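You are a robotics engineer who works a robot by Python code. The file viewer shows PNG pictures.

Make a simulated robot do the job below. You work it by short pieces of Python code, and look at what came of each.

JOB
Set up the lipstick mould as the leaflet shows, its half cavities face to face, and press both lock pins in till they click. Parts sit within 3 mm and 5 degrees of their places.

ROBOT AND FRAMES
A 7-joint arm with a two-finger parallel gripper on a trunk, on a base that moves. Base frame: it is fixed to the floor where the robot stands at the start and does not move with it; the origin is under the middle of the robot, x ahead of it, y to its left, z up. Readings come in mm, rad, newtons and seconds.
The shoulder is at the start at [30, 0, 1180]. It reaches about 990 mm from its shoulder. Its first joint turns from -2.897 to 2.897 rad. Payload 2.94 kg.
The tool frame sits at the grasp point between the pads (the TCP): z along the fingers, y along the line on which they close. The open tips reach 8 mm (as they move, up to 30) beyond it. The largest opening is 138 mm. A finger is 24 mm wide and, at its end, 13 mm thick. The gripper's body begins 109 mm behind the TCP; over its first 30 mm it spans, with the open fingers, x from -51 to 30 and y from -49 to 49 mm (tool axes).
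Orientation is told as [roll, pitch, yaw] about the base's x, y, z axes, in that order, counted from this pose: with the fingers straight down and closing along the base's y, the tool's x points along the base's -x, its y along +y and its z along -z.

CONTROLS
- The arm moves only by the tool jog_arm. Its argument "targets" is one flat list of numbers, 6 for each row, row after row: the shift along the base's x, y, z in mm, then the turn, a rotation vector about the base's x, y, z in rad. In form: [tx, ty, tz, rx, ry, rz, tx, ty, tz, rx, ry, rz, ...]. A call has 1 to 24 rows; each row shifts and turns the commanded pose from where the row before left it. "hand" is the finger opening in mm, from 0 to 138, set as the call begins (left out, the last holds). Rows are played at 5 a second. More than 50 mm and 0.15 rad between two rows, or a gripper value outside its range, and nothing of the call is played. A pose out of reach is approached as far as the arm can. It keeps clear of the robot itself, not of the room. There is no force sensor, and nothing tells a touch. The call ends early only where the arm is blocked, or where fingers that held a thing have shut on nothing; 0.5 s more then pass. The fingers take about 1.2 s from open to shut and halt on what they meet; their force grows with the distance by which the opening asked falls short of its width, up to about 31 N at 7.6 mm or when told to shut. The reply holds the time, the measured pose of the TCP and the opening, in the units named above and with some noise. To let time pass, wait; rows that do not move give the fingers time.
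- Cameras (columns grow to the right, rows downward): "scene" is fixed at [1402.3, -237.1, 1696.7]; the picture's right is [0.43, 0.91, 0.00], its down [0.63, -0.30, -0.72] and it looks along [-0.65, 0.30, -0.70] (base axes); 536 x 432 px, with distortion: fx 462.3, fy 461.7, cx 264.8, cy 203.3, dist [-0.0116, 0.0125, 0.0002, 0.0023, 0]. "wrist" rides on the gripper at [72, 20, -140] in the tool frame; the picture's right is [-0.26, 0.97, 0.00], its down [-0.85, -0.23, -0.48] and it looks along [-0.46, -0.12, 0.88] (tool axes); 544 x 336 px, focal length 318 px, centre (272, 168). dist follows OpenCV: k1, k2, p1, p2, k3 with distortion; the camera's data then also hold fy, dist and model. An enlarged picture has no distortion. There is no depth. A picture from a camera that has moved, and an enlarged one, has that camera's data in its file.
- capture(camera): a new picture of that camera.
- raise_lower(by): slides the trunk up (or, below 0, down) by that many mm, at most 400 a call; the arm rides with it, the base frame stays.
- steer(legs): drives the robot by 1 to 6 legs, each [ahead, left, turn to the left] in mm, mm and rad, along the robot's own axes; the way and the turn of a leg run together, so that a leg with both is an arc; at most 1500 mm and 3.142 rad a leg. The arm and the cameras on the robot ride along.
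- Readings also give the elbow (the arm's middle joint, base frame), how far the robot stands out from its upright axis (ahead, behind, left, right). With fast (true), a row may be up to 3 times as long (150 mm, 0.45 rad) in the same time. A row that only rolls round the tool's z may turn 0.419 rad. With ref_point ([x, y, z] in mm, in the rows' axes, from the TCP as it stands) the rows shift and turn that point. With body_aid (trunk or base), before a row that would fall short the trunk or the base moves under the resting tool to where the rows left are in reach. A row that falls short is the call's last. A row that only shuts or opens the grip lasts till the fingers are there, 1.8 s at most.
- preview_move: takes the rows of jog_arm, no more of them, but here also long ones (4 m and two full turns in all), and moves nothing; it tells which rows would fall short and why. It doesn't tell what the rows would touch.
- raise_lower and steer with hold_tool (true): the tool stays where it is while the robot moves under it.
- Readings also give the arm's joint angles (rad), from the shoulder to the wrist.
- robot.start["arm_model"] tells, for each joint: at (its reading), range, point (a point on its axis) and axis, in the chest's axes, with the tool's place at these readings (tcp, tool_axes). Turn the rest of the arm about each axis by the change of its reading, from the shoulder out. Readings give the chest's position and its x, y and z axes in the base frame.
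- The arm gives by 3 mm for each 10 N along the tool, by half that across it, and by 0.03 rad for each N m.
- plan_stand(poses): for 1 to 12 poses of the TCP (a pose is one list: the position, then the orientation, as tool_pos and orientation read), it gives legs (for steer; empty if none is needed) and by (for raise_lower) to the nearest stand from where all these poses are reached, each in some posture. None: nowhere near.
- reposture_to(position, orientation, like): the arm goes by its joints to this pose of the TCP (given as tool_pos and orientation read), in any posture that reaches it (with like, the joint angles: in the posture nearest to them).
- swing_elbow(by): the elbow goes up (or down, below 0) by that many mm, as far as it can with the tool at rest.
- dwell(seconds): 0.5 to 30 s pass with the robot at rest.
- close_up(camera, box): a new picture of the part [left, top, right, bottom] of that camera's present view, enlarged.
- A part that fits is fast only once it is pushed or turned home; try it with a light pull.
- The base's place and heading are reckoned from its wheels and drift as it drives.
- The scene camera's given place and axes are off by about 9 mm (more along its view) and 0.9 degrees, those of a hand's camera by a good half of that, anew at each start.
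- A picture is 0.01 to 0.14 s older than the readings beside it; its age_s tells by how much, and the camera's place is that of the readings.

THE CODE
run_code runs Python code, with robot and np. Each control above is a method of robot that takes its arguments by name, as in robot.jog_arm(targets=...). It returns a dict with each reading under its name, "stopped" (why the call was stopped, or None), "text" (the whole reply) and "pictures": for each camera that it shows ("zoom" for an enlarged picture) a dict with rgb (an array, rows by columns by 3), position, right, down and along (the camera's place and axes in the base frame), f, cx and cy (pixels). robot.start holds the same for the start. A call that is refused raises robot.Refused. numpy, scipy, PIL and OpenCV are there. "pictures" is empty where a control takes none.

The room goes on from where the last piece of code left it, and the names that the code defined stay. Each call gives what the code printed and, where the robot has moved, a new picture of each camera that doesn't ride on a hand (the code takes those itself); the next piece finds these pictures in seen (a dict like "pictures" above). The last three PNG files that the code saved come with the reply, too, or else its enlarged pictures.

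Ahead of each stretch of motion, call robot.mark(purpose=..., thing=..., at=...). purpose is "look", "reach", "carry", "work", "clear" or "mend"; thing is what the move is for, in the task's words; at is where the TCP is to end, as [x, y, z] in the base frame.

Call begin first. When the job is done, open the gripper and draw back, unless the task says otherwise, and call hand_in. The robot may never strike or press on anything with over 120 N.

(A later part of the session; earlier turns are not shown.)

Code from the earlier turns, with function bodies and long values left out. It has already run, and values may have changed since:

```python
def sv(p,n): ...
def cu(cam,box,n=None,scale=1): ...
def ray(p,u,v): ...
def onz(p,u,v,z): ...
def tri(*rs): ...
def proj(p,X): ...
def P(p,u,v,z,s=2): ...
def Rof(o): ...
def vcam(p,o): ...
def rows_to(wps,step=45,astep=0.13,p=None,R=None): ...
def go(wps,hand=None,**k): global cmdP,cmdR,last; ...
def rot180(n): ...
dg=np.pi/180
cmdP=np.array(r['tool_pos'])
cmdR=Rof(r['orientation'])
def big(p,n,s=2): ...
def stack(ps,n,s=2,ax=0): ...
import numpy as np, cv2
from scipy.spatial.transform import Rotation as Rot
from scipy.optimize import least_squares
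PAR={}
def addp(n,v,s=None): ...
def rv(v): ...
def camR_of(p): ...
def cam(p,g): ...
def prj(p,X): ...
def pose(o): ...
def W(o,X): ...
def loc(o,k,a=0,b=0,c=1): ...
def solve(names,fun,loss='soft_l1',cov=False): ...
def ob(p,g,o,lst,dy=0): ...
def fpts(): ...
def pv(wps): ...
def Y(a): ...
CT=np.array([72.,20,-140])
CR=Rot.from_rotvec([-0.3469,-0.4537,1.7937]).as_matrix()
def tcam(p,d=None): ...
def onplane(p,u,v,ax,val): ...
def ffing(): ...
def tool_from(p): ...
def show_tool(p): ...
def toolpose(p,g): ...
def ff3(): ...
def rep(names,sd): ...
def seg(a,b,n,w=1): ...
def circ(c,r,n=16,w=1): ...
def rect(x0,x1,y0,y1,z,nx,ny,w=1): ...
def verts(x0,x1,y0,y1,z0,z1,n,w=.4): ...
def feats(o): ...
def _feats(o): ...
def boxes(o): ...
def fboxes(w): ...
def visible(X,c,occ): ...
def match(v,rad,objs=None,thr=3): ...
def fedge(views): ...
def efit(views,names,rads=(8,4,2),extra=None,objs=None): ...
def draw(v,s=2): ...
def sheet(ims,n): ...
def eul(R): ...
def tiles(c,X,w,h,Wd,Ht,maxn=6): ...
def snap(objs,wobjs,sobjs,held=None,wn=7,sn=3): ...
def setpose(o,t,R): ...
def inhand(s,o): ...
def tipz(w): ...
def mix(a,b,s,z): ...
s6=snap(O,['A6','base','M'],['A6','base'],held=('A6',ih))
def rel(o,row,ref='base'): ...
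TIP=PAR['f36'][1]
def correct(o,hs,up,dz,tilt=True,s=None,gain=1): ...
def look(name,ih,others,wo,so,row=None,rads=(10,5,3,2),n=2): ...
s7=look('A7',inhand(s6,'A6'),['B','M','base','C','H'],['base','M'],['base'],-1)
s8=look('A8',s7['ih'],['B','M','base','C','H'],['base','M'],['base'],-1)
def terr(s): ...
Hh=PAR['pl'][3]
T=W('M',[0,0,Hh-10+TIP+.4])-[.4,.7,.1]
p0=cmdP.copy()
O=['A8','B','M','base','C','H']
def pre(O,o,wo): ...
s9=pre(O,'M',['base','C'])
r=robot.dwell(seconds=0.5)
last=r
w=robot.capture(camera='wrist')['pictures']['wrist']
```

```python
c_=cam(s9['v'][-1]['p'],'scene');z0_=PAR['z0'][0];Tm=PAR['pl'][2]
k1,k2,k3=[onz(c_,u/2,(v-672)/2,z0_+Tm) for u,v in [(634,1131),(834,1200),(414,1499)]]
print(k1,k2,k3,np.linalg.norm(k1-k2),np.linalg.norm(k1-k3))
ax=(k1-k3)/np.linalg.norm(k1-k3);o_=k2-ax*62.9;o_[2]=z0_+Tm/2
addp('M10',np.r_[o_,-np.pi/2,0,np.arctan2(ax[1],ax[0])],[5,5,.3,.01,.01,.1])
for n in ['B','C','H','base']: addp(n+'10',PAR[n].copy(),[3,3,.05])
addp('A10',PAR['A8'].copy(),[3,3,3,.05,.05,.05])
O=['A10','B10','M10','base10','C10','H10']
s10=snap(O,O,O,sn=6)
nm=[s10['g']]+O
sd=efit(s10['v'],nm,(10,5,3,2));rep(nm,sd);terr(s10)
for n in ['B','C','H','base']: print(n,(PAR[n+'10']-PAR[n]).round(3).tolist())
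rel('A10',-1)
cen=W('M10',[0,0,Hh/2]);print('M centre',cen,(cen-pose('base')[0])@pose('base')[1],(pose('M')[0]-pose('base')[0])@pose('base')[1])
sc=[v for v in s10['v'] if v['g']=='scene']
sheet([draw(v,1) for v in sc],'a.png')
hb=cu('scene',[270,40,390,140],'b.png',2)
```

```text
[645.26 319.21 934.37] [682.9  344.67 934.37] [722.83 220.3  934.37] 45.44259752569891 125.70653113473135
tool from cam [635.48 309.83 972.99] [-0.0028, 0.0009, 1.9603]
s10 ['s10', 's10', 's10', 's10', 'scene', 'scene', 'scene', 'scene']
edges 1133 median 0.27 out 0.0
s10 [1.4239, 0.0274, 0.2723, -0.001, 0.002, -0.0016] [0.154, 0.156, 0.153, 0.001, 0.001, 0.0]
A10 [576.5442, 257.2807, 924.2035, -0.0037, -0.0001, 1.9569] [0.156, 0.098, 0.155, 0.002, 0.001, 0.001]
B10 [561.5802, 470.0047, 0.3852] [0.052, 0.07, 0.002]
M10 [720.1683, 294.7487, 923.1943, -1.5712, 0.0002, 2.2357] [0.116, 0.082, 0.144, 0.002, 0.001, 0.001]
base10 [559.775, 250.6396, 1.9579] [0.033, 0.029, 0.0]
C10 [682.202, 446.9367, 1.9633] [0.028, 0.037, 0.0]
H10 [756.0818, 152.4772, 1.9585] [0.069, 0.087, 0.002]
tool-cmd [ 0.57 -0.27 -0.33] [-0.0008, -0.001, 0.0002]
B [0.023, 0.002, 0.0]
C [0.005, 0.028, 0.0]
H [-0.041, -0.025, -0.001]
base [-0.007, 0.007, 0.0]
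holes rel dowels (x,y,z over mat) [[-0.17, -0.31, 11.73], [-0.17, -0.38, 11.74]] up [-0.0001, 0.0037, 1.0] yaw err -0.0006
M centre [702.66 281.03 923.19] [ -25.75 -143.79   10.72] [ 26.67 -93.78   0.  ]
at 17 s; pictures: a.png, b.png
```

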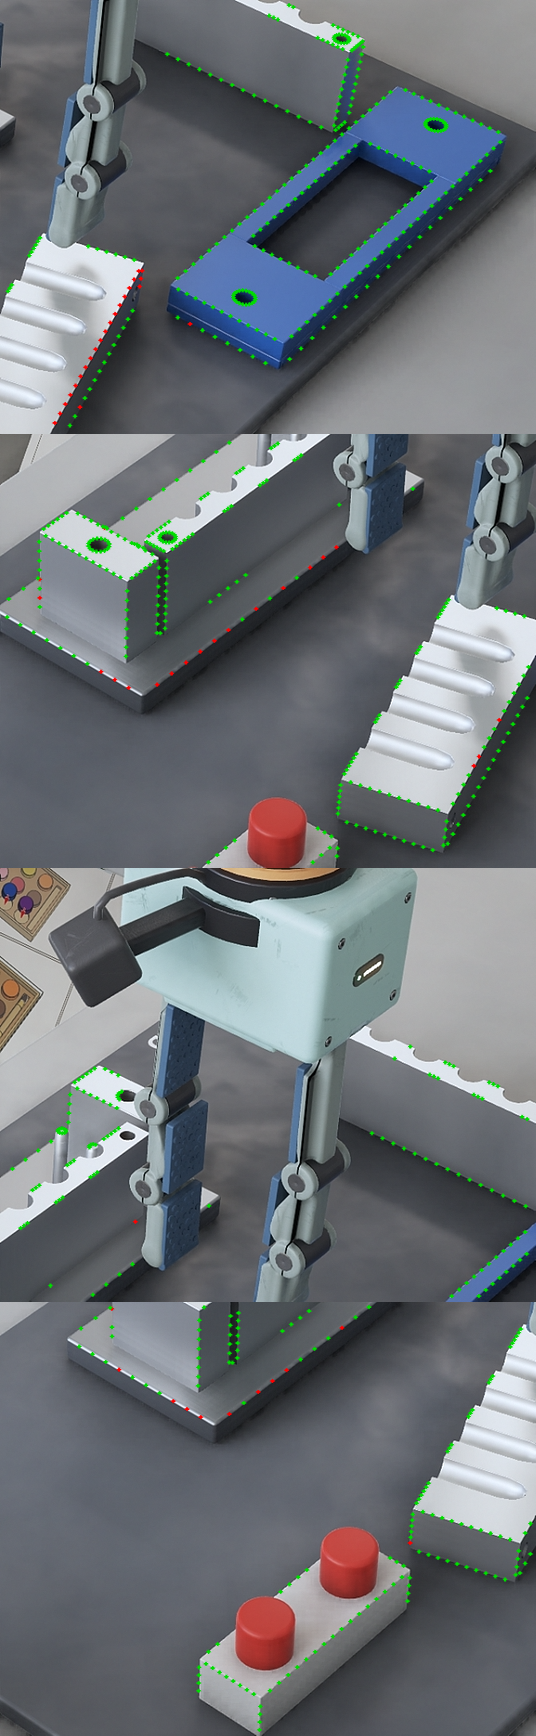

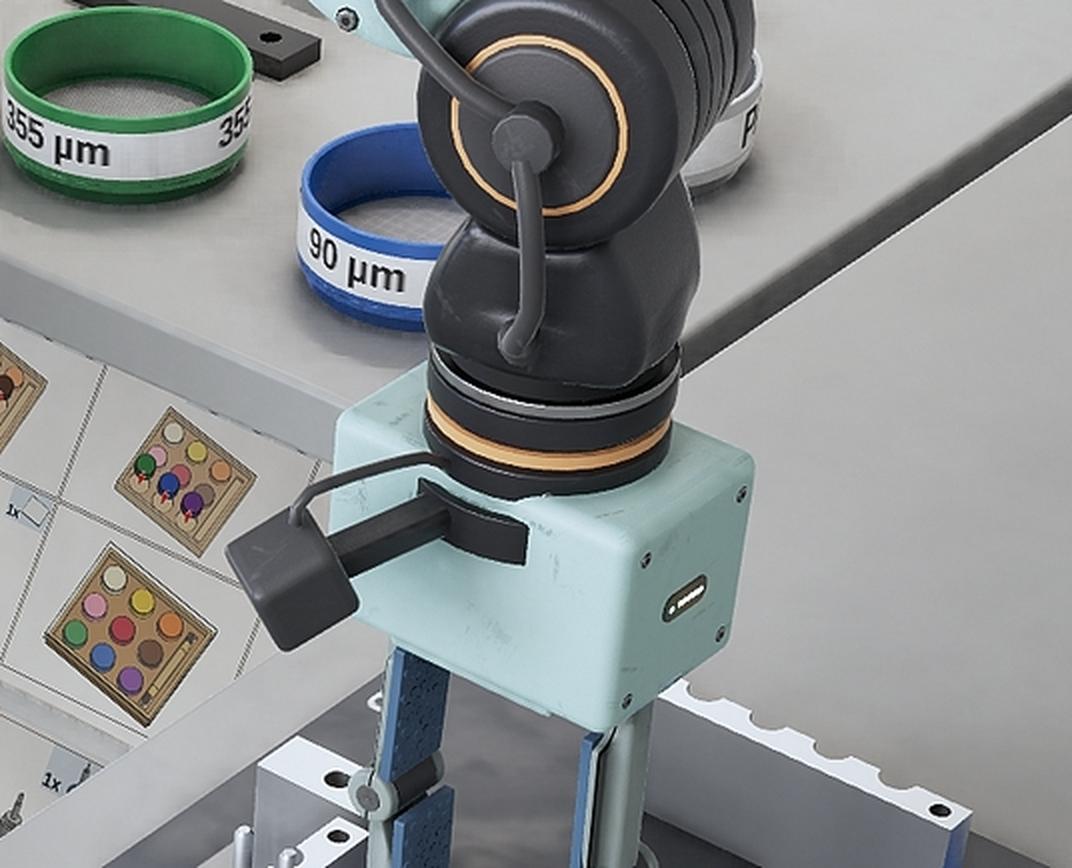

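```python
def tipz(w):
    dy=np.asarray(w)/2+15.1-34;return TIP-(68.7-np.sqrt(68.7**2-dy**2))
def boxpts(lo,hi,d=5):
    g=[np.linspace(a,b,max(2,int((b-a)/d)+1)) for a,b in zip(lo,hi)];X=np.stack(np.meshgrid(*g),-1).reshape(-1,3)
    return X[((X==lo)|(X==hi)).any(1)]
def handpts(w):
    h=w/2;t=float(tipz(w))
    F=np.concatenate([boxpts([-12,h,t-80],[12,h+14,t],4),boxpts([-13.5,h+4,t-47],[13.5,h+25,t-26],4),boxpts([-13.5,h+4,t-89],[13.5,h+27,t-65],4)])
    return np.concatenate([F,F*[1,-1,1],boxpts([-51,-49,-185],[30,49,-107],8),boxpts([55,-3,-178],[107,48,-128],8),boxpts([-55,-55,-330],[55,55,-185],15)])
def clear(p,R,w,objs,extra=None):
    X=handpts(w) if extra is None else extra;X=X@R.T+p;out={'mat':X[:,2].min()-PAR['z0'][0]}
    for o in objs:
        t,Ro=pose(o);Q=(X-t)@Ro
        out[o]=min(np.linalg.norm(np.maximum(np.maximum(np.array(lo)-Q,Q-np.array(hi)),0),axis=1).min() for lo,hi in boxes(o))
    return out
def pathclear(wps,w,objs,p=None,R=None,extra=None):
    p=cmdP.copy() if p is None else np.array(p,float);R=cmdR.copy() if R is None else R
    rows,_,_=rows_to([x[:2] for x in wps],step=6,astep=.05,p=p,R=R);best={}
    for r_ in rows:
        p=p+r_[:3];R=rv(r_[3:])@R
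        for k,v in clear(p,R,w,objs,extra).items():best[k]=min(best.get(k,1e9),v)
    print({k:round(float(v),1) for k,v in best.items()})
al=38*dg;yM=PAR['M10'][5]-np.pi/2
Rg=Rof([0,-al,yM]);tipc=W('M10',[0,0,Hh/2+3]);tipc[2]=z0_+12
Pg=tipc-Rg[:,2]*tipz(126);Ppre=Pg-Rg[:,2]*10+[0,0,28]
print(Pg,Ppre)
wpsA=[(cmdP+[8,-2,25],Y(1.90)),([672,283,1003],Rof([0,-al*.6,yM+.45])),(Ppre+[0,0,16],Rof([0,-al*.95,yM+.05])),(Ppre,Rg,8)]
pathclear(wpsA,138,O);pathclear([(Pg,Rg)],138,O,Ppre,Rg);print(clear(Pg,Rg,126,O))
tM,RM=pose('M10');ihM=(Rg.T@(tM-Pg),Rg.T@RM)
yS=PAR['base'][2];Rs=Rof([0,np.pi/2-al,yS]);print((Rs@ihM[1]).round(3))
Ps=W('base',[-25,-140,0])-Rs@ihM[0];print(Ps)
def arc(Pg,Ps,n=8):
    out=[(Pg+[0,0,25],Rg,13)]
    for s in np.linspace(0,1,n+1)[1:]:
        out.append((Pg+(Ps-Pg)*s+[0,0,25*(1-s)+8*s+28*np.sin(np.pi*s)],Rof([0,-al+s*np.pi/2,yM+s*(yS-yM)])))
    return out
wpsB=arc(Pg,Ps)
Oth=['A10','B10','base10','C10','H10']
pathclear(wpsB+[(Ps,None)],138,Oth,Pg,Rg)
Mp=boxpts(*boxes('M')[0])@ihM[1].T+ihM[0]
pathclear(wpsB,126,Oth,Pg,Rg,Mp)
print(len(rows_to(wpsB,p=Pg,R=Rg)[0]))
pv(wpsA+[(Pg,Rg)]+wpsB+[(Ps,None),(Ps-Rs[:,2]*50,None),(W('base',[-25,-140,90]),Y(yS-np.pi/2))])
```

```text
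[695.33 275.28 932.56] [690.48 271.48 968.44]
{'mat': 45.0, 'A10': 5.2, 'B10': 141.2, 'M10': 24.1, 'base10': 24.0, 'C10': 47.6, 'H10': 18.3}
{'mat': 9.1, 'A10': 21.0, 'B10': 134.7, 'M10': 6.1, 'base10': 0.0, 'C10': 33.9, 'H10': 2.5}
{'mat': np.float64(4.612062296092063), 'A10': np.float64(21.040619661528307), 'B10': np.float64(139.48853779816574), 'M10': np.float64(0.09677818108021086), 'base10': np.float64(0.0), 'C10': np.float64(28.822742352830513), 'H10': np.float64(3.176148674157544)}
[[-0.93  0.38  0.  ]
 [-0.38 -0.93 -0.  ]
 [-0.   -0.    1.  ]]
[695.34 288.96 944.03]
{'mat': 14.1, 'A10': 19.8, 'B10': 65.9, 'base10': 3.7, 'C10': 35.6, 'H10': 2.7}
{'mat': 4.8, 'A10': 47.8, 'B10': 152.3, 'base10': 33.8, 'C10': 12.6, 'H10': 27.7}
18
Traceback (most recent call last):
  File "code31", line 43, in <module>
    pv(wpsA+[(Pg,Rg)]+wpsB+[(Ps,None),(Ps-Rs[:,2]*50,None),(W('base',[-25,-140,90]),Y(yS-np.pi/2))])
    ~~^^^^^^^^^^^^^^^^^^^^^^^^^^^^^^^^^^^^^^^^^^^^^^^^^^^^^^^^^^^^^^^^^^^^^^^^^^^^^^^^^^^^^^^^^^^^^^
  File "code13", line 6, in pv
    print(robot.preview_move(targets=[float(x) for x in rows.ravel()])['text'])
          ~~~~~~~~~~~~~~~~~~^^^^^^^^^^^^^^^^^^^^^^^^^^^^^^^^^^^^^^^^^^
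Refused: targets must be a list of 6 to 144 entries
at 17 s; pictures: none, as the robot has not moved
```

```python
t,R=toolpose(s10['w'],s10['g']);c_=cam(hb,'scene')
import itertools
def fitc(x):
    a,b_,z1,z2=x;Q=np.array(list(itertools.product([-a,a],[-b_,b_],[z1,z2])))
    return prj(c_,(CT+Q@CR.T)@R.T+t)*2
obs_=np.array([(222,548),(284,655),(363,606),(306,503)])
best=min((least_squares(lambda x:np.r_[np.concatenate([fitc(x)[np.linalg.norm(fitc(x)-o,axis=1).argmin()]-o for o in obs_]),(x-x0)*.3],x0) for x0 in [np.array([15.,15,0,-30]),np.array([20.,12,-3,-28]),np.array([13.,13,-3,-28])]),key=lambda s:s.cost)
print(best.x,best.cost)
im=cv2.resize(np.asarray(hb['rgb']).astype('uint8'),None,fx=2,fy=2,interpolation=cv2.INTER_CUBIC)
for a_ in fitc(best.x):cv2.circle(im,tuple(int(x) for x in a_),3,(255,0,0),-1)
for a_ in prj(c_,np.array(list(itertools.product([-30,30],[-49,49],[-109,-180])))@R.T+t)*2:cv2.circle(im,tuple(int(x) for x in a_),3,(0,0,255),-1)
sheet([im],'a.png')
CB=best.x
def cyl(y,z,r=10.3):
    a=np.linspace(0,2*np.pi,20);return np.concatenate([np.c_[0*a+x,y+r*np.cos(a),z+r*np.sin(a)] for x in np.linspace(-13,13,8)])
def handpts(w):
    h=w/2;t=float(tipz(w))
    F=np.concatenate([boxpts([-12,h,t-80],[12,h+14,t],3),boxpts([-11,h,t-80],[11,h+20,t-28],3),cyl(h+14.4,t-36.5),cyl(h+15,t-77,11.5)])
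    return np.concatenate([F,F*[1,-1,1],boxpts([-51,-49,-185],[30,49,-107],8),CT+boxpts([-CB[0]-1,-CB[1]-1,CB[3]-1],[CB[0]+1,CB[1]+1,CB[2]+2],4)@CR.T,boxpts([-55,-55,-330],[55,55,-185],15)])
pin2=W('H',[25,0,0])
for a_ in (25,28,31,34):
  for sft in (0,3,8):
    Rg=Rof([0,-a_*dg,yM]);tipc=W('M10',[0,0,Hh/2+sft]);tipc[2]=z0_+10.5;Pg=tipc-Rg[:,2]*tipz(126)
    X=handpts(138)@Rg.T+Pg;dp=np.hypot(np.maximum(np.linalg.norm(X[:,:2]-pin2[:2],axis=1)-10,0),np.maximum(X[:,2]-z0_-38.5,0)).min()
    print(a_,sft,{k:round(float(v),1) for k,v in clear(Pg,Rg,138,O).items()},'pin',dp.round(1))
```

```text
[  5.71  11.2   -4.61 -42.24] 569.9131791957739
25 0 {'mat': 10.6, 'A10': 51.6, 'B10': 133.7, 'M10': 6.1, 'base10': 54.8, 'C10': 27.9, 'H10': 6.0} pin 7.3
25 3 {'mat': 10.6, 'A10': 51.3, 'B10': 134.5, 'M10': 6.1, 'base10': 53.7, 'C10': 30.7, 'H10': 5.2} pin 7.2
25 8 {'mat': 10.6, 'A10': 47.0, 'B10': 135.9, 'M10': 6.1, 'base10': 50.1, 'C10': 35.6, 'H10': 3.9} pin 7.8
28 0 {'mat': 9.9, 'A10': 45.2, 'B10': 134.3, 'M10': 6.1, 'base10': 47.4, 'C10': 28.5, 'H10': 5.1} pin 7.0
28 3 {'mat': 9.9, 'A10': 46.0, 'B10': 135.1, 'M10': 6.1, 'base10': 47.1, 'C10': 31.4, 'H10': 4.4} pin 7.1
28 8 {'mat': 9.9, 'A10': 42.8, 'B10': 136.5, 'M10': 6.1, 'base10': 46.5, 'C10': 36.2, 'H10': 3.4} pin 7.7
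31 0 {'mat': 9.2, 'A10': 39.2, 'B10': 134.8, 'M10': 6.1, 'base10': 39.9, 'C10': 29.1, 'H10': 4.2} pin 6.7
31 3 {'mat': 9.2, 'A10': 40.5, 'B10': 135.6, 'M10': 6.1, 'base10': 39.6, 'C10': 32.0, 'H10': 3.4} pin 7.0
31 8 {'mat': 9.2, 'A10': 38.6, 'B10': 137.0, 'M10': 6.1, 'base10': 39.0, 'C10': 36.8, 'H10': 3.6} pin 7.5
34 0 {'mat': 8.5, 'A10': 34.2, 'B10': 135.4, 'M10': 6.1, 'base10': 32.4, 'C10': 29.8, 'H10': 3.7} pin 6.6
34 3 {'mat': 8.5, 'A10': 35.9, 'B10': 136.2, 'M10': 6.1, 'base10': 32.0, 'C10': 32.6, 'H10': 2.9} pin 7.1
34 8 {'mat': 8.5, 'A10': 34.4, 'B10': 137.6, 'M10': 6.1, 'base10': 31.4, 'C10': 37.4, 'H10': 3.2} pin 7.5
at 17 s; pictures: a.png
```

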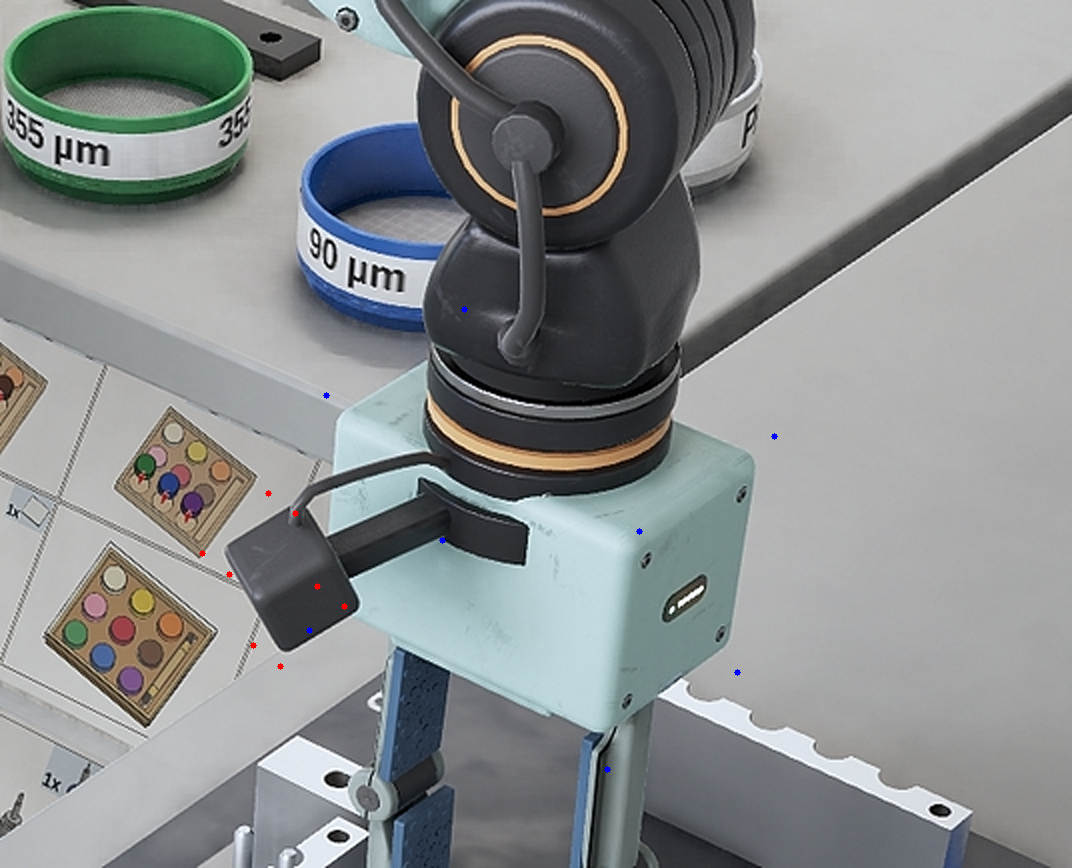

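```python
CB=np.array([14,14,-3,-38.])
def pv(wps):
    rows,p,R=rows_to([x[:2] for x in wps],step=1500,astep=4)
    print(robot.preview_move(targets=[float(x) for x in rows.ravel()])['text'])
al=33*dg
Rg=Rof([0,-al,yM]);tipc=W('M10',[0,0,Hh/2+2]);tipc[2]=z0_+11
Pg=tipc-Rg[:,2]*tipz(126);Ppre=Pg-Rg[:,2]*8+[0,0,28];print(Pg,Ppre)
wpsA=[(cmdP+[8,-2,25],Y(1.90),14),([672,283,1005],Rof([0,-al*.55,yM+.45])),(Ppre+[0,0,16],Rof([0,-al*.95,yM+.05])),(Ppre,Rg,8)]
pathclear(wpsA[:1],100,O);pathclear(wpsA[1:],138,O,*wpsA[0][:2]);pathclear([(Pg,Rg)],138,O,Ppre,Rg);print(clear(Pg,Rg,126,O))
ihM=(Rg.T@(tM-Pg),Rg.T@RM)
Rs=Rof([0,np.pi/2-al,yS]);Ps=W('base',[-25,-140,0])-Rs@ihM[0];print(Ps)
wpsB=arc(Pg,Ps)
pathclear(wpsB+[(Ps,None)],138,Oth,Pg,Rg);print(clear(Ps,Rs,138,Oth))
pv(wpsA+[(Pg,Rg)]+wpsB+[(Ps,None),(Ps-Rs[:,2]*50,None),(W('base',[-25,-140,90]),Y(yS-np.pi/2))])
```

```text
[696.69 276.34 932.08] [693.26 273.66 966.79]
{'mat': 47.2, 'A10': 6.1, 'B10': 158.3, 'M10': 25.5, 'base10': 17.7, 'C10': 33.6, 'H10': 133.8}
{'mat': 43.9, 'A10': 23.8, 'B10': 142.4, 'M10': 23.1, 'base10': 33.6, 'C10': 55.0, 'H10': 18.7}
{'mat': 9.2, 'A10': 33.3, 'B10': 135.8, 'M10': 6.1, 'base10': 28.1, 'C10': 31.6, 'H10': 3.3}
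{'mat': np.float64(4.464331579819714), 'A10': np.float64(33.2769028563323), 'B10': np.float64(140.53744706348238), 'M10': np.float64(0.09628844032338435), 'base10': np.float64(28.110964830975142), 'C10': np.float64(26.968515115932874), 'H10': np.float64(8.791388535898333)}
[695.52 288.52 942.3 ]
{'mat': 14.2, 'A10': 20.3, 'B10': 48.3, 'base10': 16.6, 'C10': 30.8, 'H10': 4.9}
{'mat': np.float64(17.26429598652021), 'A10': np.float64(20.326961049286783), 'B10': np.float64(48.25596060416272), 'base10': np.float64(16.550115835979152), 'C10': np.float64(30.848156058124857), 'H10': np.float64(106.91380418308881)}
every row is in reach
at 17 s; pictures: scene
```

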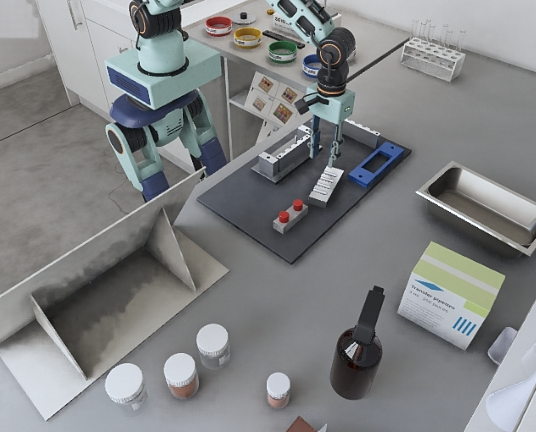

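```python
wpsA[0]=(cmdP+[15,0,28],Y(1.90))
robot.mark(purpose='mend',thing='middle mould plate',at=Pg.tolist())
r=go(wpsA,hand=138,astep=.12);print(r['text'])
addp('M11',PAR['M10'].copy(),[5,5,.3,.01,.01,.1])
O=['A10','B','M11','base','C','H']
s11=snap(O,['M11','H','C'],['M11'])
sd=efit(s11['v'],[s11['g'],'M11'],(14,8,4,2));rep([s11['g'],'M11'],sd);e_=terr(s11)
t,R=toolpose(s11['w'],s11['g']);print('tip in M',(t+R@[0,0,tipz(126)]-pose('M11')[0])@pose('M11')[1], (R.T@pose('M11')[1]).round(3).tolist())
big(s11['w'],'a.png');sheet([draw(s11['v'][0]),draw(s11['v'][-1])],'b.png');q=cu('scene',[230,90,400,240],'c.png',2)
```

```text
cmd [693.26 273.66 966.79] [0.0, -0.576, 0.6649] | got [693.3, 273.7, 964.7] [-0.004, -0.571, 0.667] w 137.9 stopped None
t: 20.4
tool_pos: [693.3, 273.7, 964.7]
orientation: [-0.004, -0.571, 0.667]
width: 137.9
joint angles: [0.382, 0.606, 0.344, 1.955, 0.319, 0.082, -0.733]
elbow: [373.1, 70.4, 1457.6]
joints allow a turn about the tool's z of: [4.712, -3.84]
trunk travel left (down, up): [-400.0, 53.0]
robot x, y, heading: [114.9, 42.6, 0.393]
stands out: [659.0, 283.0, 283.0, 283.0]
chest position: [112.7, 42.3, 1179.3]
chest axes: [[0.9232, 0.3844, 0.0001], [-0.3844, 0.9232, 0.0001], [0.0, -0.0001, 1.0]]
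tool from cam [691.97 272.96 966.15] [-0.0066, -0.5719, 0.6672]
s11 ['s11', 's11', 's11', 'scene']
edges 477 median 0.36 out 0.0
s11 [3.4712, -0.2806, 0.7847, -0.0015, -0.0013, 0.001] [0.136, 0.162, 0.134, 0.0, 0.001, 0.001]
M11 [720.3896, 294.6398, 923.3507, -1.5803, -0.0009, 2.235] [0.041, 0.047, 0.057, 0.002, 0.001, 0.001]
tool-cmd [ 2.22 -0.97  0.2 ] [-0.0084, -0.0015, -0.0003]
tip in M [ -1.96 -35.27  27.26] [[-0.004, 0.533, 0.846], [1.0, 0.008, -0.0], [-0.007, 0.846, -0.533]]
at 20 s; pictures: scene, a.png, b.png, c.png
```

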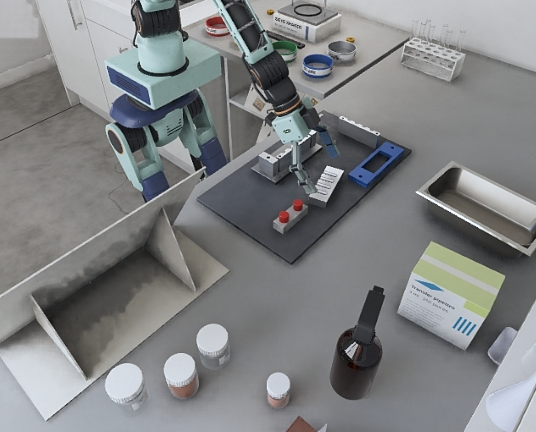

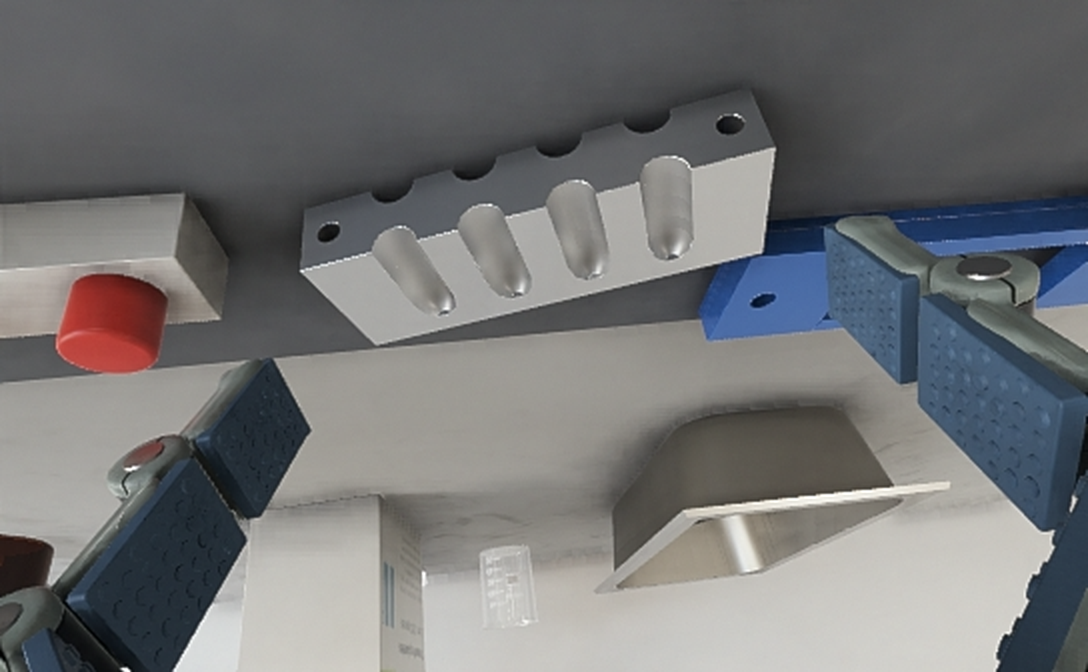

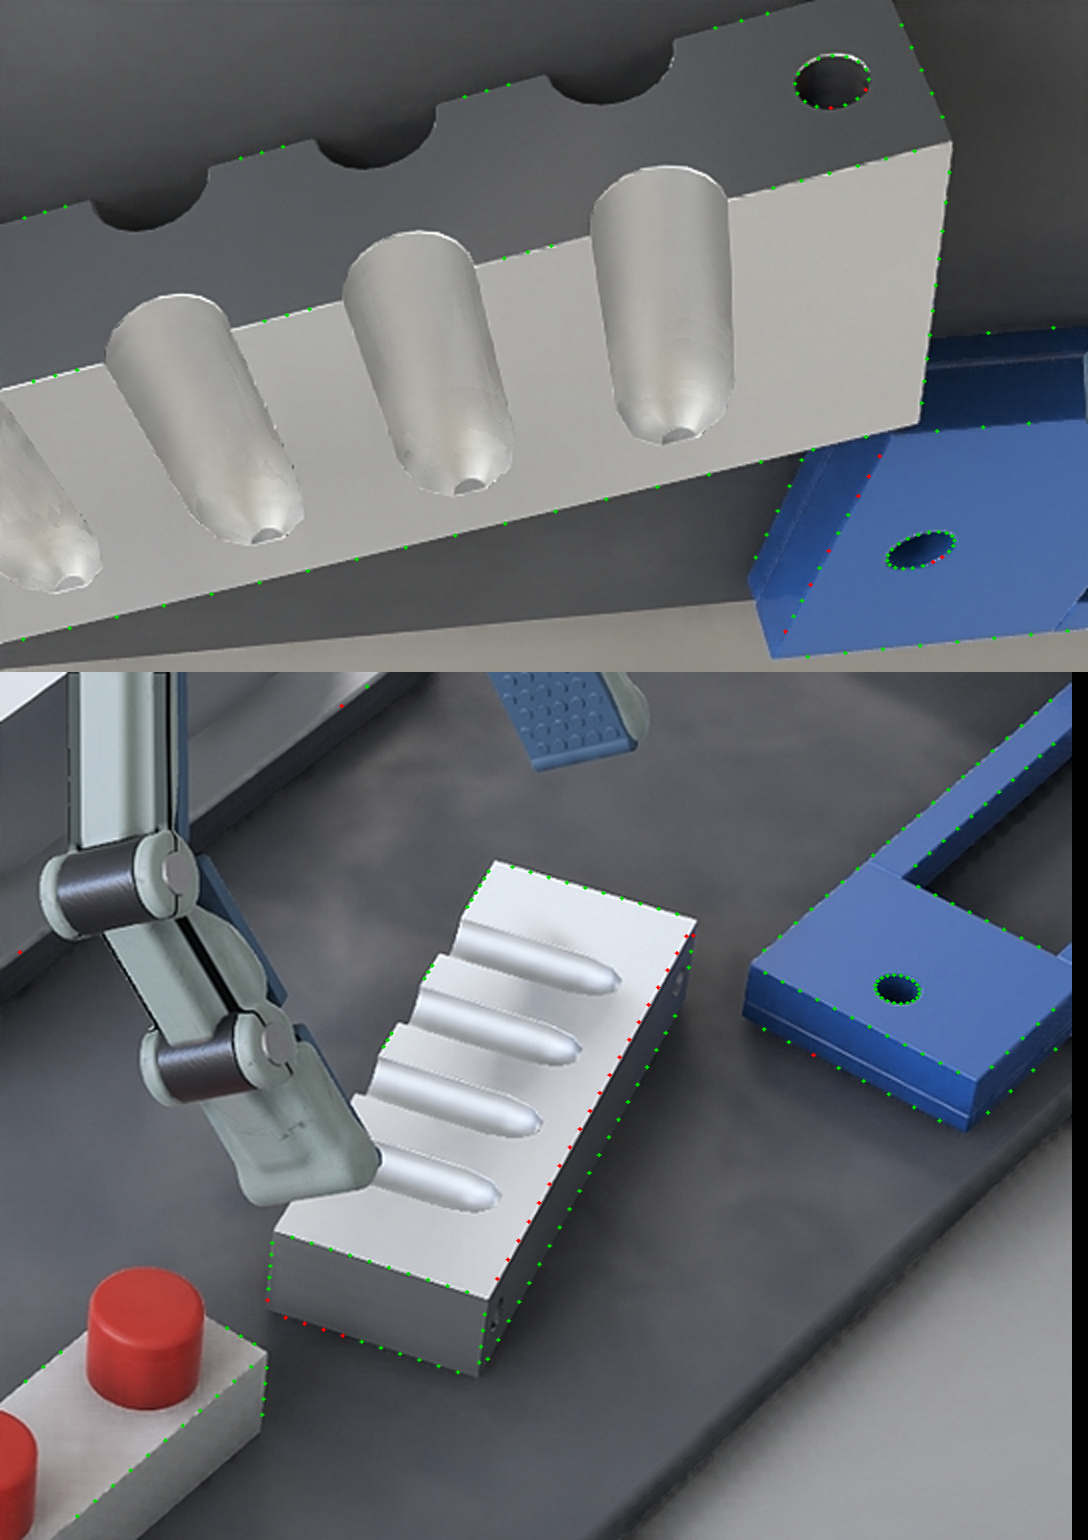

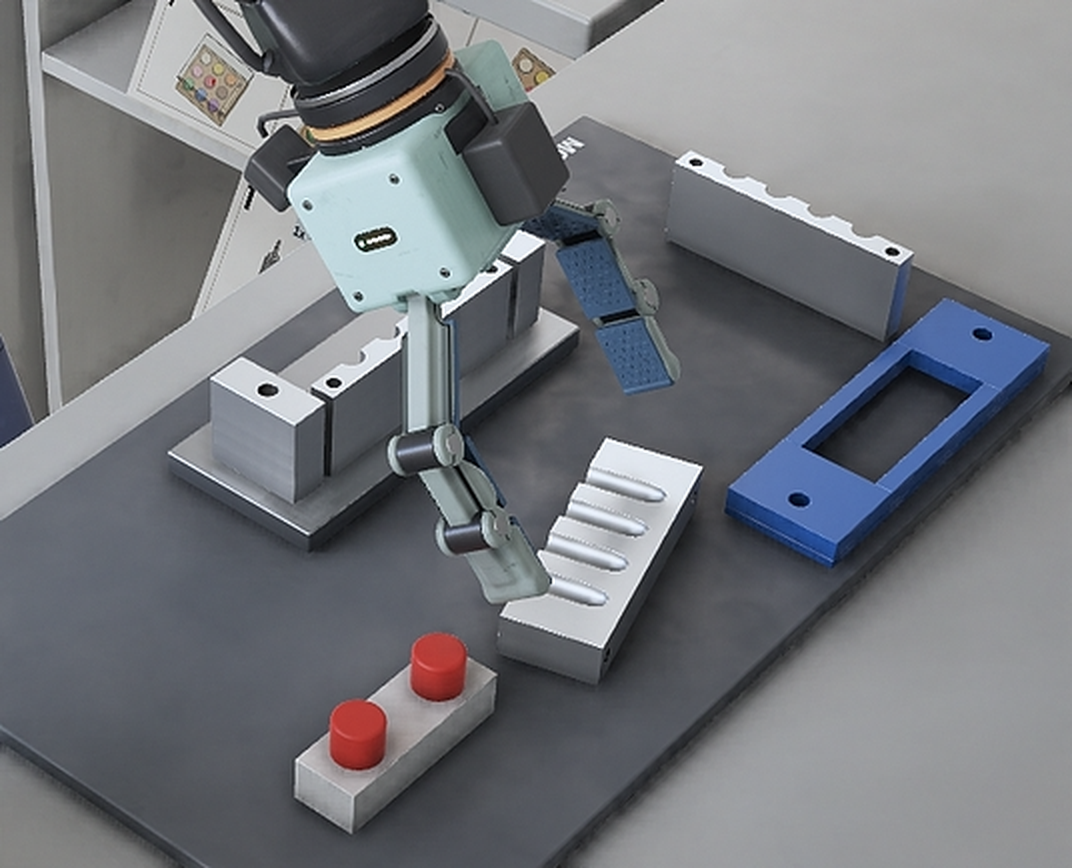

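```python
al=30*dg
Rg=Rof([0,-al,yM]);tipc=W('M10',[0,0,Hh/2+2]);tipc[2]=z0_+10.5
Pg=tipc-Rg[:,2]*tipz(126)
Rc=rv([.006,.001,0])@Rg;Pc=Pg-e_*.85
pathclear([(Pg,Rg)],138,O,Ppre,cmdR)
r=go([(Pc+(Ppre-Pg)*.75,rv(Rot.from_matrix(Rc@cmdR.T).as_rotvec()*.3)@cmdR,10),(Pc,Rc,7)]);print(r['text'])
s12=snap(O,['M11','H','C'],['M11'])
sd=efit(s12['v'],[s12['g']],(14,8,4,2));rep([s12['g']],sd);e_=terr(s12)
t,R=toolpose(s12['w'],s12['g']);print('tip in M',(t+R@[0,0,tipz(126)]-pose('M11')[0])@pose('M11')[1], (R.T@pose('M11')[1]).round(3).tolist())
big(s12['w'],'a.png');sheet([draw(s12['v'][-1])],'b.png')
```

```text
{'mat': 9.4, 'A10': 37.8, 'B': 135.2, 'M11': 5.9, 'base': 35.5, 'C': 30.8, 'H': 3.9}
cmd [695.17 277.45 931.69] [0.0062, -0.5265, 0.6618] | got [695.2, 276.5, 932.2] [0.009, -0.528, 0.66] w 137.9 stopped None
t: 21.8
tool_pos: [695.2, 276.5, 932.2]
orientation: [0.009, -0.528, 0.66]
width: 137.9
joint angles: [0.33, 0.684, 0.291, 1.906, 0.312, 0.091, -0.717]
elbow: [395.0, 78.6, 1436.7]
joints allow a turn about the tool's z of: [4.538, -3.84]
trunk travel left (down, up): [-400.0, 53.0]
robot x, y, heading: [114.9, 42.5, 0.393]
stands out: [662.0, 283.0, 283.0, 283.0]
chest position: [112.6, 42.4, 1179.3]
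chest axes: [[0.9232, 0.3844, 0.0001], [-0.3844, 0.9232, -0.0001], [-0.0001, 0.0, 1.0]]
tool from cam [694.49 275.91 932.37] [0.0078, -0.5277, 0.6629]
s12 ['s12', 's12', 'scene']
edges 367 median 0.41 out 0.01
s12 [2.4786, 0.0557, -0.2126, -0.0022, -0.0003, -0.0012] [0.078, 0.086, 0.072, 0.0, 0.001, 0.0]
tool-cmd [ 1.91 -1.82  0.35] [-0.0004, -0.0003, 0.0007]
tip in M [-0.53 -0.05 24.92] [[0.001, 0.494, 0.869], [1.0, -0.004, 0.001], [0.004, 0.869, -0.494]]
at 22 s; pictures: scene, a.png, b.png
```

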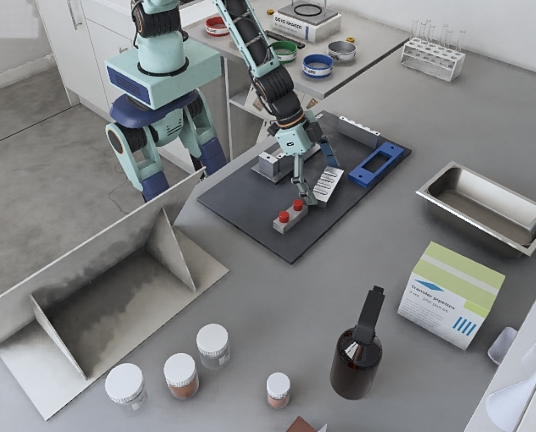

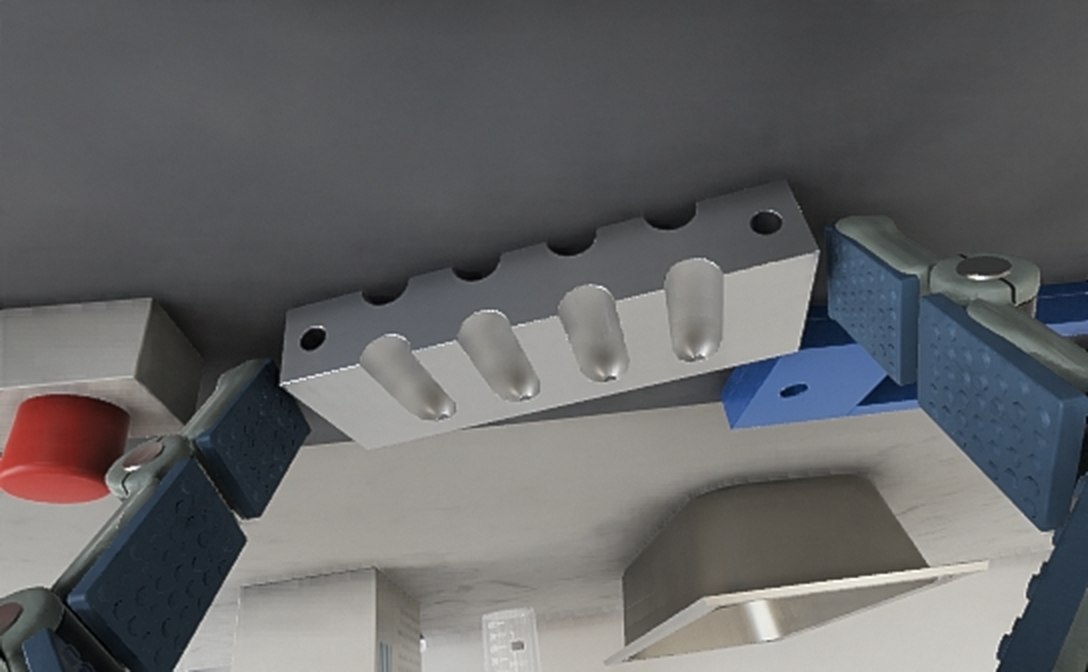

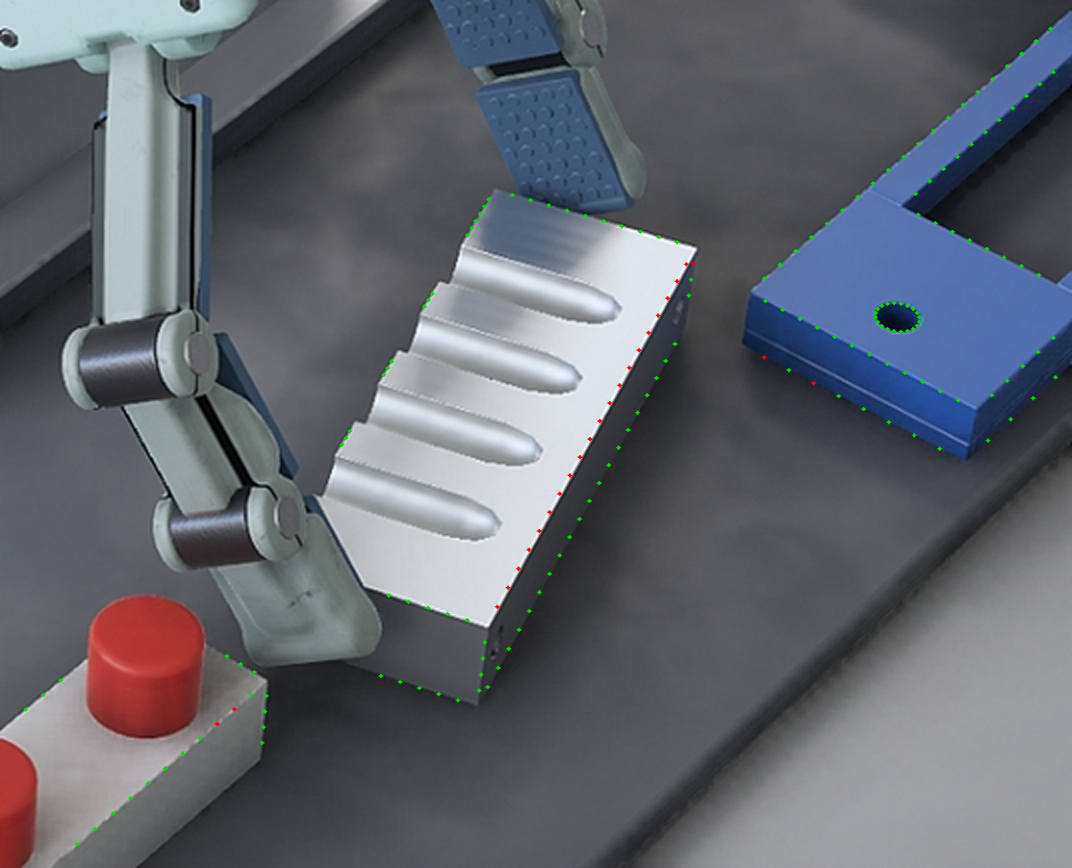

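```python
r=go([(cmdP,None)],hand=114)
addp('M13',PAR['M11'].copy(),[5,5,3,.1,.1,.1])
O=['A10','B','M13','base','C','H']
s13=snap(O,['M13','H','C'],['M13'])
sd=efit(s13['v'],[s13['g'],'M13'],(14,8,4,2));rep([s13['g'],'M13'],sd);e_=terr(s13)
ihM=inhand(s13,'M13');print(ihM[0],ihM[1].round(3).tolist())
big(s13['w'],'a.png');sheet([draw(s13['v'][-1])],'b.png')
Rs=Rof([0,np.pi/2-al,yS]);Ps=W('base',[-28,-142,0])-Rs@ihM[0];print(Ps,(Rs@ihM[1]).round(3))
wpsB=arc(cmdP.copy(),Ps)
pathclear(wpsB+[(Ps,None)],126,Oth);print(clear(Ps,Rs,138,Oth))
Mp=boxpts(*boxes('M')[0])@ihM[1].T+ihM[0];pathclear(wpsB,126,Oth,extra=Mp)
pv(wpsB+[(Ps,None)]);print(len(rows_to(wpsB)[0]))
```

```text
cmd [695.17 277.45 931.69] [0.0062, -0.5265, 0.6618] | got [694.7, 276.8, 932.5] [0.009, -0.528, 0.66] w 126.6 stopped None
tool from cam [693.92 276.3  932.65] [0.0084, -0.5276, 0.6632]
s13 ['s13', 's13', 'scene']
edges 333 median 0.36 out 0.01
s13 [2.6538, -0.2553, -0.1065, -0.0018, -0.0003, 0.0004] [0.13, 0.178, 0.15, 0.001, 0.001, 0.001]
M13 [720.3744, 294.7444, 923.2786, -1.5779, 0.0, 2.2366] [0.05, 0.057, 0.067, 0.002, 0.001, 0.001]
tool-cmd [ 1.41 -1.51  0.77] [0.0004, 0.0, 0.0028]
[-21.61  -0.02  23.18] [[0.001, 0.497, 0.868], [1.0, -0.006, 0.002], [0.006, 0.868, -0.497]]
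[698.34 286.84 942.77] [[-0.92  0.38 -0.  ]
 [-0.38 -0.92 -0.  ]
 [-0.   -0.    1.  ]]
{'mat': 9.0, 'A10': 28.2, 'B10': 40.9, 'base10': 23.2, 'C10': 25.1, 'H10': 11.7}
{'mat': np.float64(17.610494884249647), 'A10': np.float64(22.19315560410743), 'B10': np.float64(40.897204151724125), 'base10': np.float64(18.521870448923057), 'C10': np.float64(25.14584711817298), 'H10': np.float64(106.09225211779412)}
{'mat': 3.7, 'A10': 48.9, 'B10': 151.6, 'base10': 35.6, 'C10': 12.7, 'H10': 29.4}
every row is in reach
18
at 23 s; pictures: scene, a.png, b.png
```

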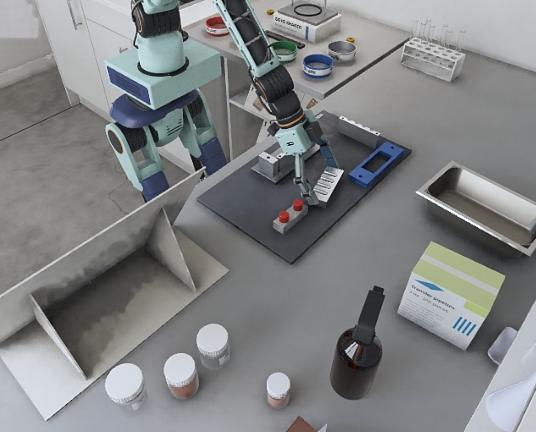

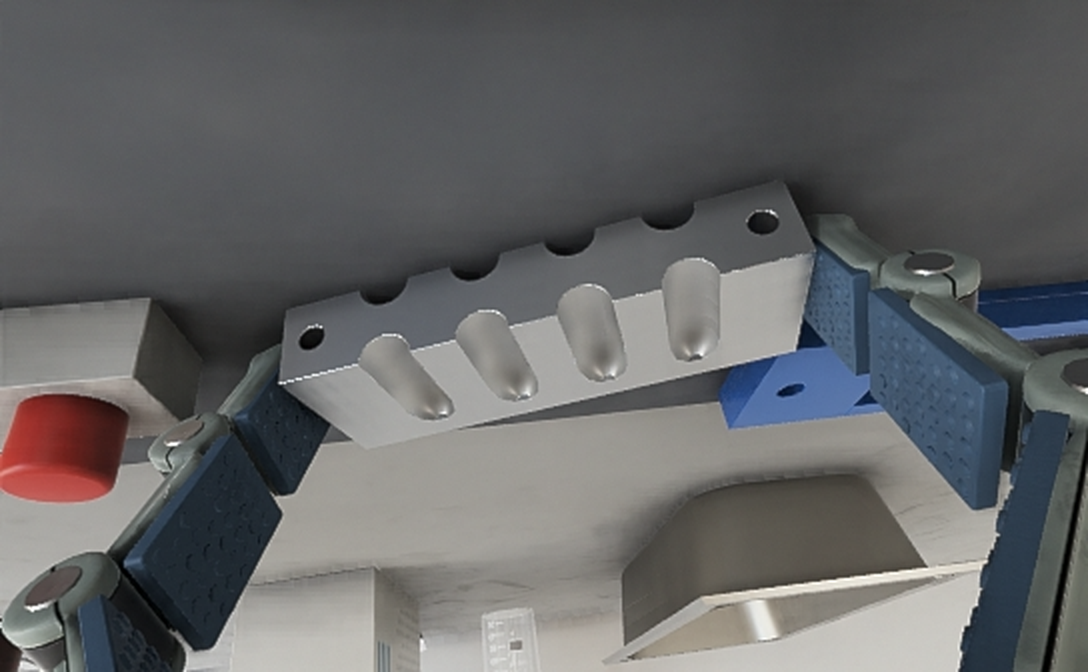

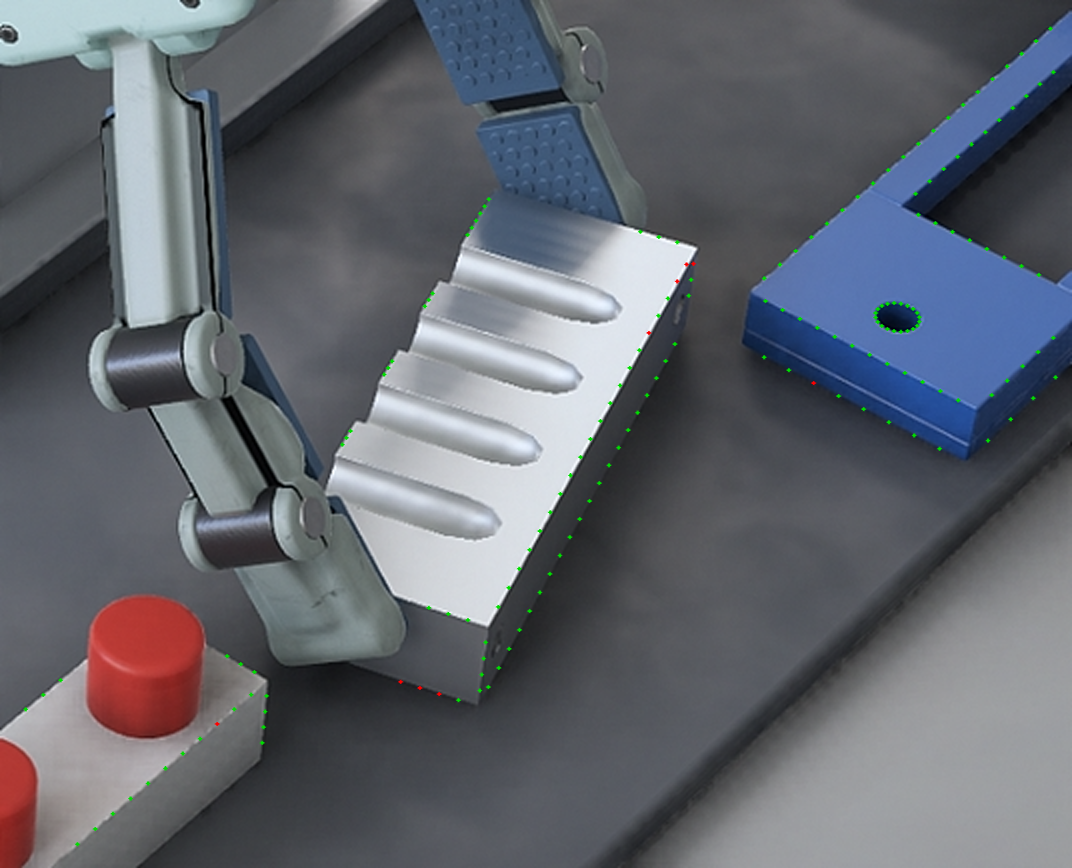

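```python
def arc(Pg,Ps,n=19):
    out=[(Pg+[0,0,26],Rof([0,-al+.03,yM]),13.1)]
    for s in np.linspace(0,1,n+1)[1:]:
        out.append((Pg+(Ps-Pg)*s+[0,0,26*(1-s)+22*s+28*np.sin(np.pi*s)],Rof([0,-al+.03+s*(np.pi/2-.03),yM+s*(yS-yM)])))
    return out+[(Ps+[0,0,8],None,7.1)]
robot.mark(purpose='mend',thing='middle mould plate',at=Ps.tolist())
r=go(arc(cmdP.copy(),Ps));print(r['text'])
s14=look('M14',ihM,['A10','B','base','C','H'],['H','base'],['base'],rads=(16,8,4,2));e_=terr(s14)
big(s14['w'],'b.png')
```

```text
cmd [698.34 286.84 950.77] [0.0, 1.0472, 1.9576] | got [698.1, 288.3, 951.5] [0.003, 1.043, 1.962] w 126.6 stopped None
t: 27.7
tool_pos: [698.1, 288.3, 951.5]
orientation: [0.003, 1.043, 1.962]
width: 126.6
joint angles: [-0.483, 1.236, -0.239, 0.997, -0.728, 1.44, -0.913]
elbow: [373.6, 322.3, 1266.6]
joints allow a turn about the tool's z of: [4.538, -2.094]
trunk travel left (down, up): [-400.0, 53.0]
robot x, y, heading: [114.9, 42.6, 0.393]
stands out: [721.0, 283.0, 291.0, 283.0]
chest position: [113.0, 42.4, 1179.3]
chest axes: [[0.9232, 0.3844, -0.0003], [-0.3844, 0.9232, 0.0], [0.0002, 0.0001, 1.0]]
tool from cam [699.02 284.48 951.06] [0.005, 1.0444, 1.9632]
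s14 ['s14', 's14', 's14', 's14', 'scene', 'scene', 'scene']
edges 1211 median 0.31 out 0.01
s14 [3.1688, -0.3685, -0.6007, -0.006, 0.0081, -0.0063] [0.098, 0.093, 0.107, 0.001, 0.0, 0.0]
M14 [703.7438, 274.1333, 920.0932, -0.0022, -0.016, -2.7592] [0.058, 0.05, 0.048, 0.001, 0.0, 0.0]
in hand [-21.63   0.07  23.33] [[0.0035, 0.4984, 0.8669], [1.0, -0.0007, -0.0037], [-0.0012, 0.867, -0.4984]]
tool-cmd [ 2.32 -3.84 -0.28] [-0.0043, 0.0115, -0.005]
at 28 s; pictures: scene, a.png, b.png
```

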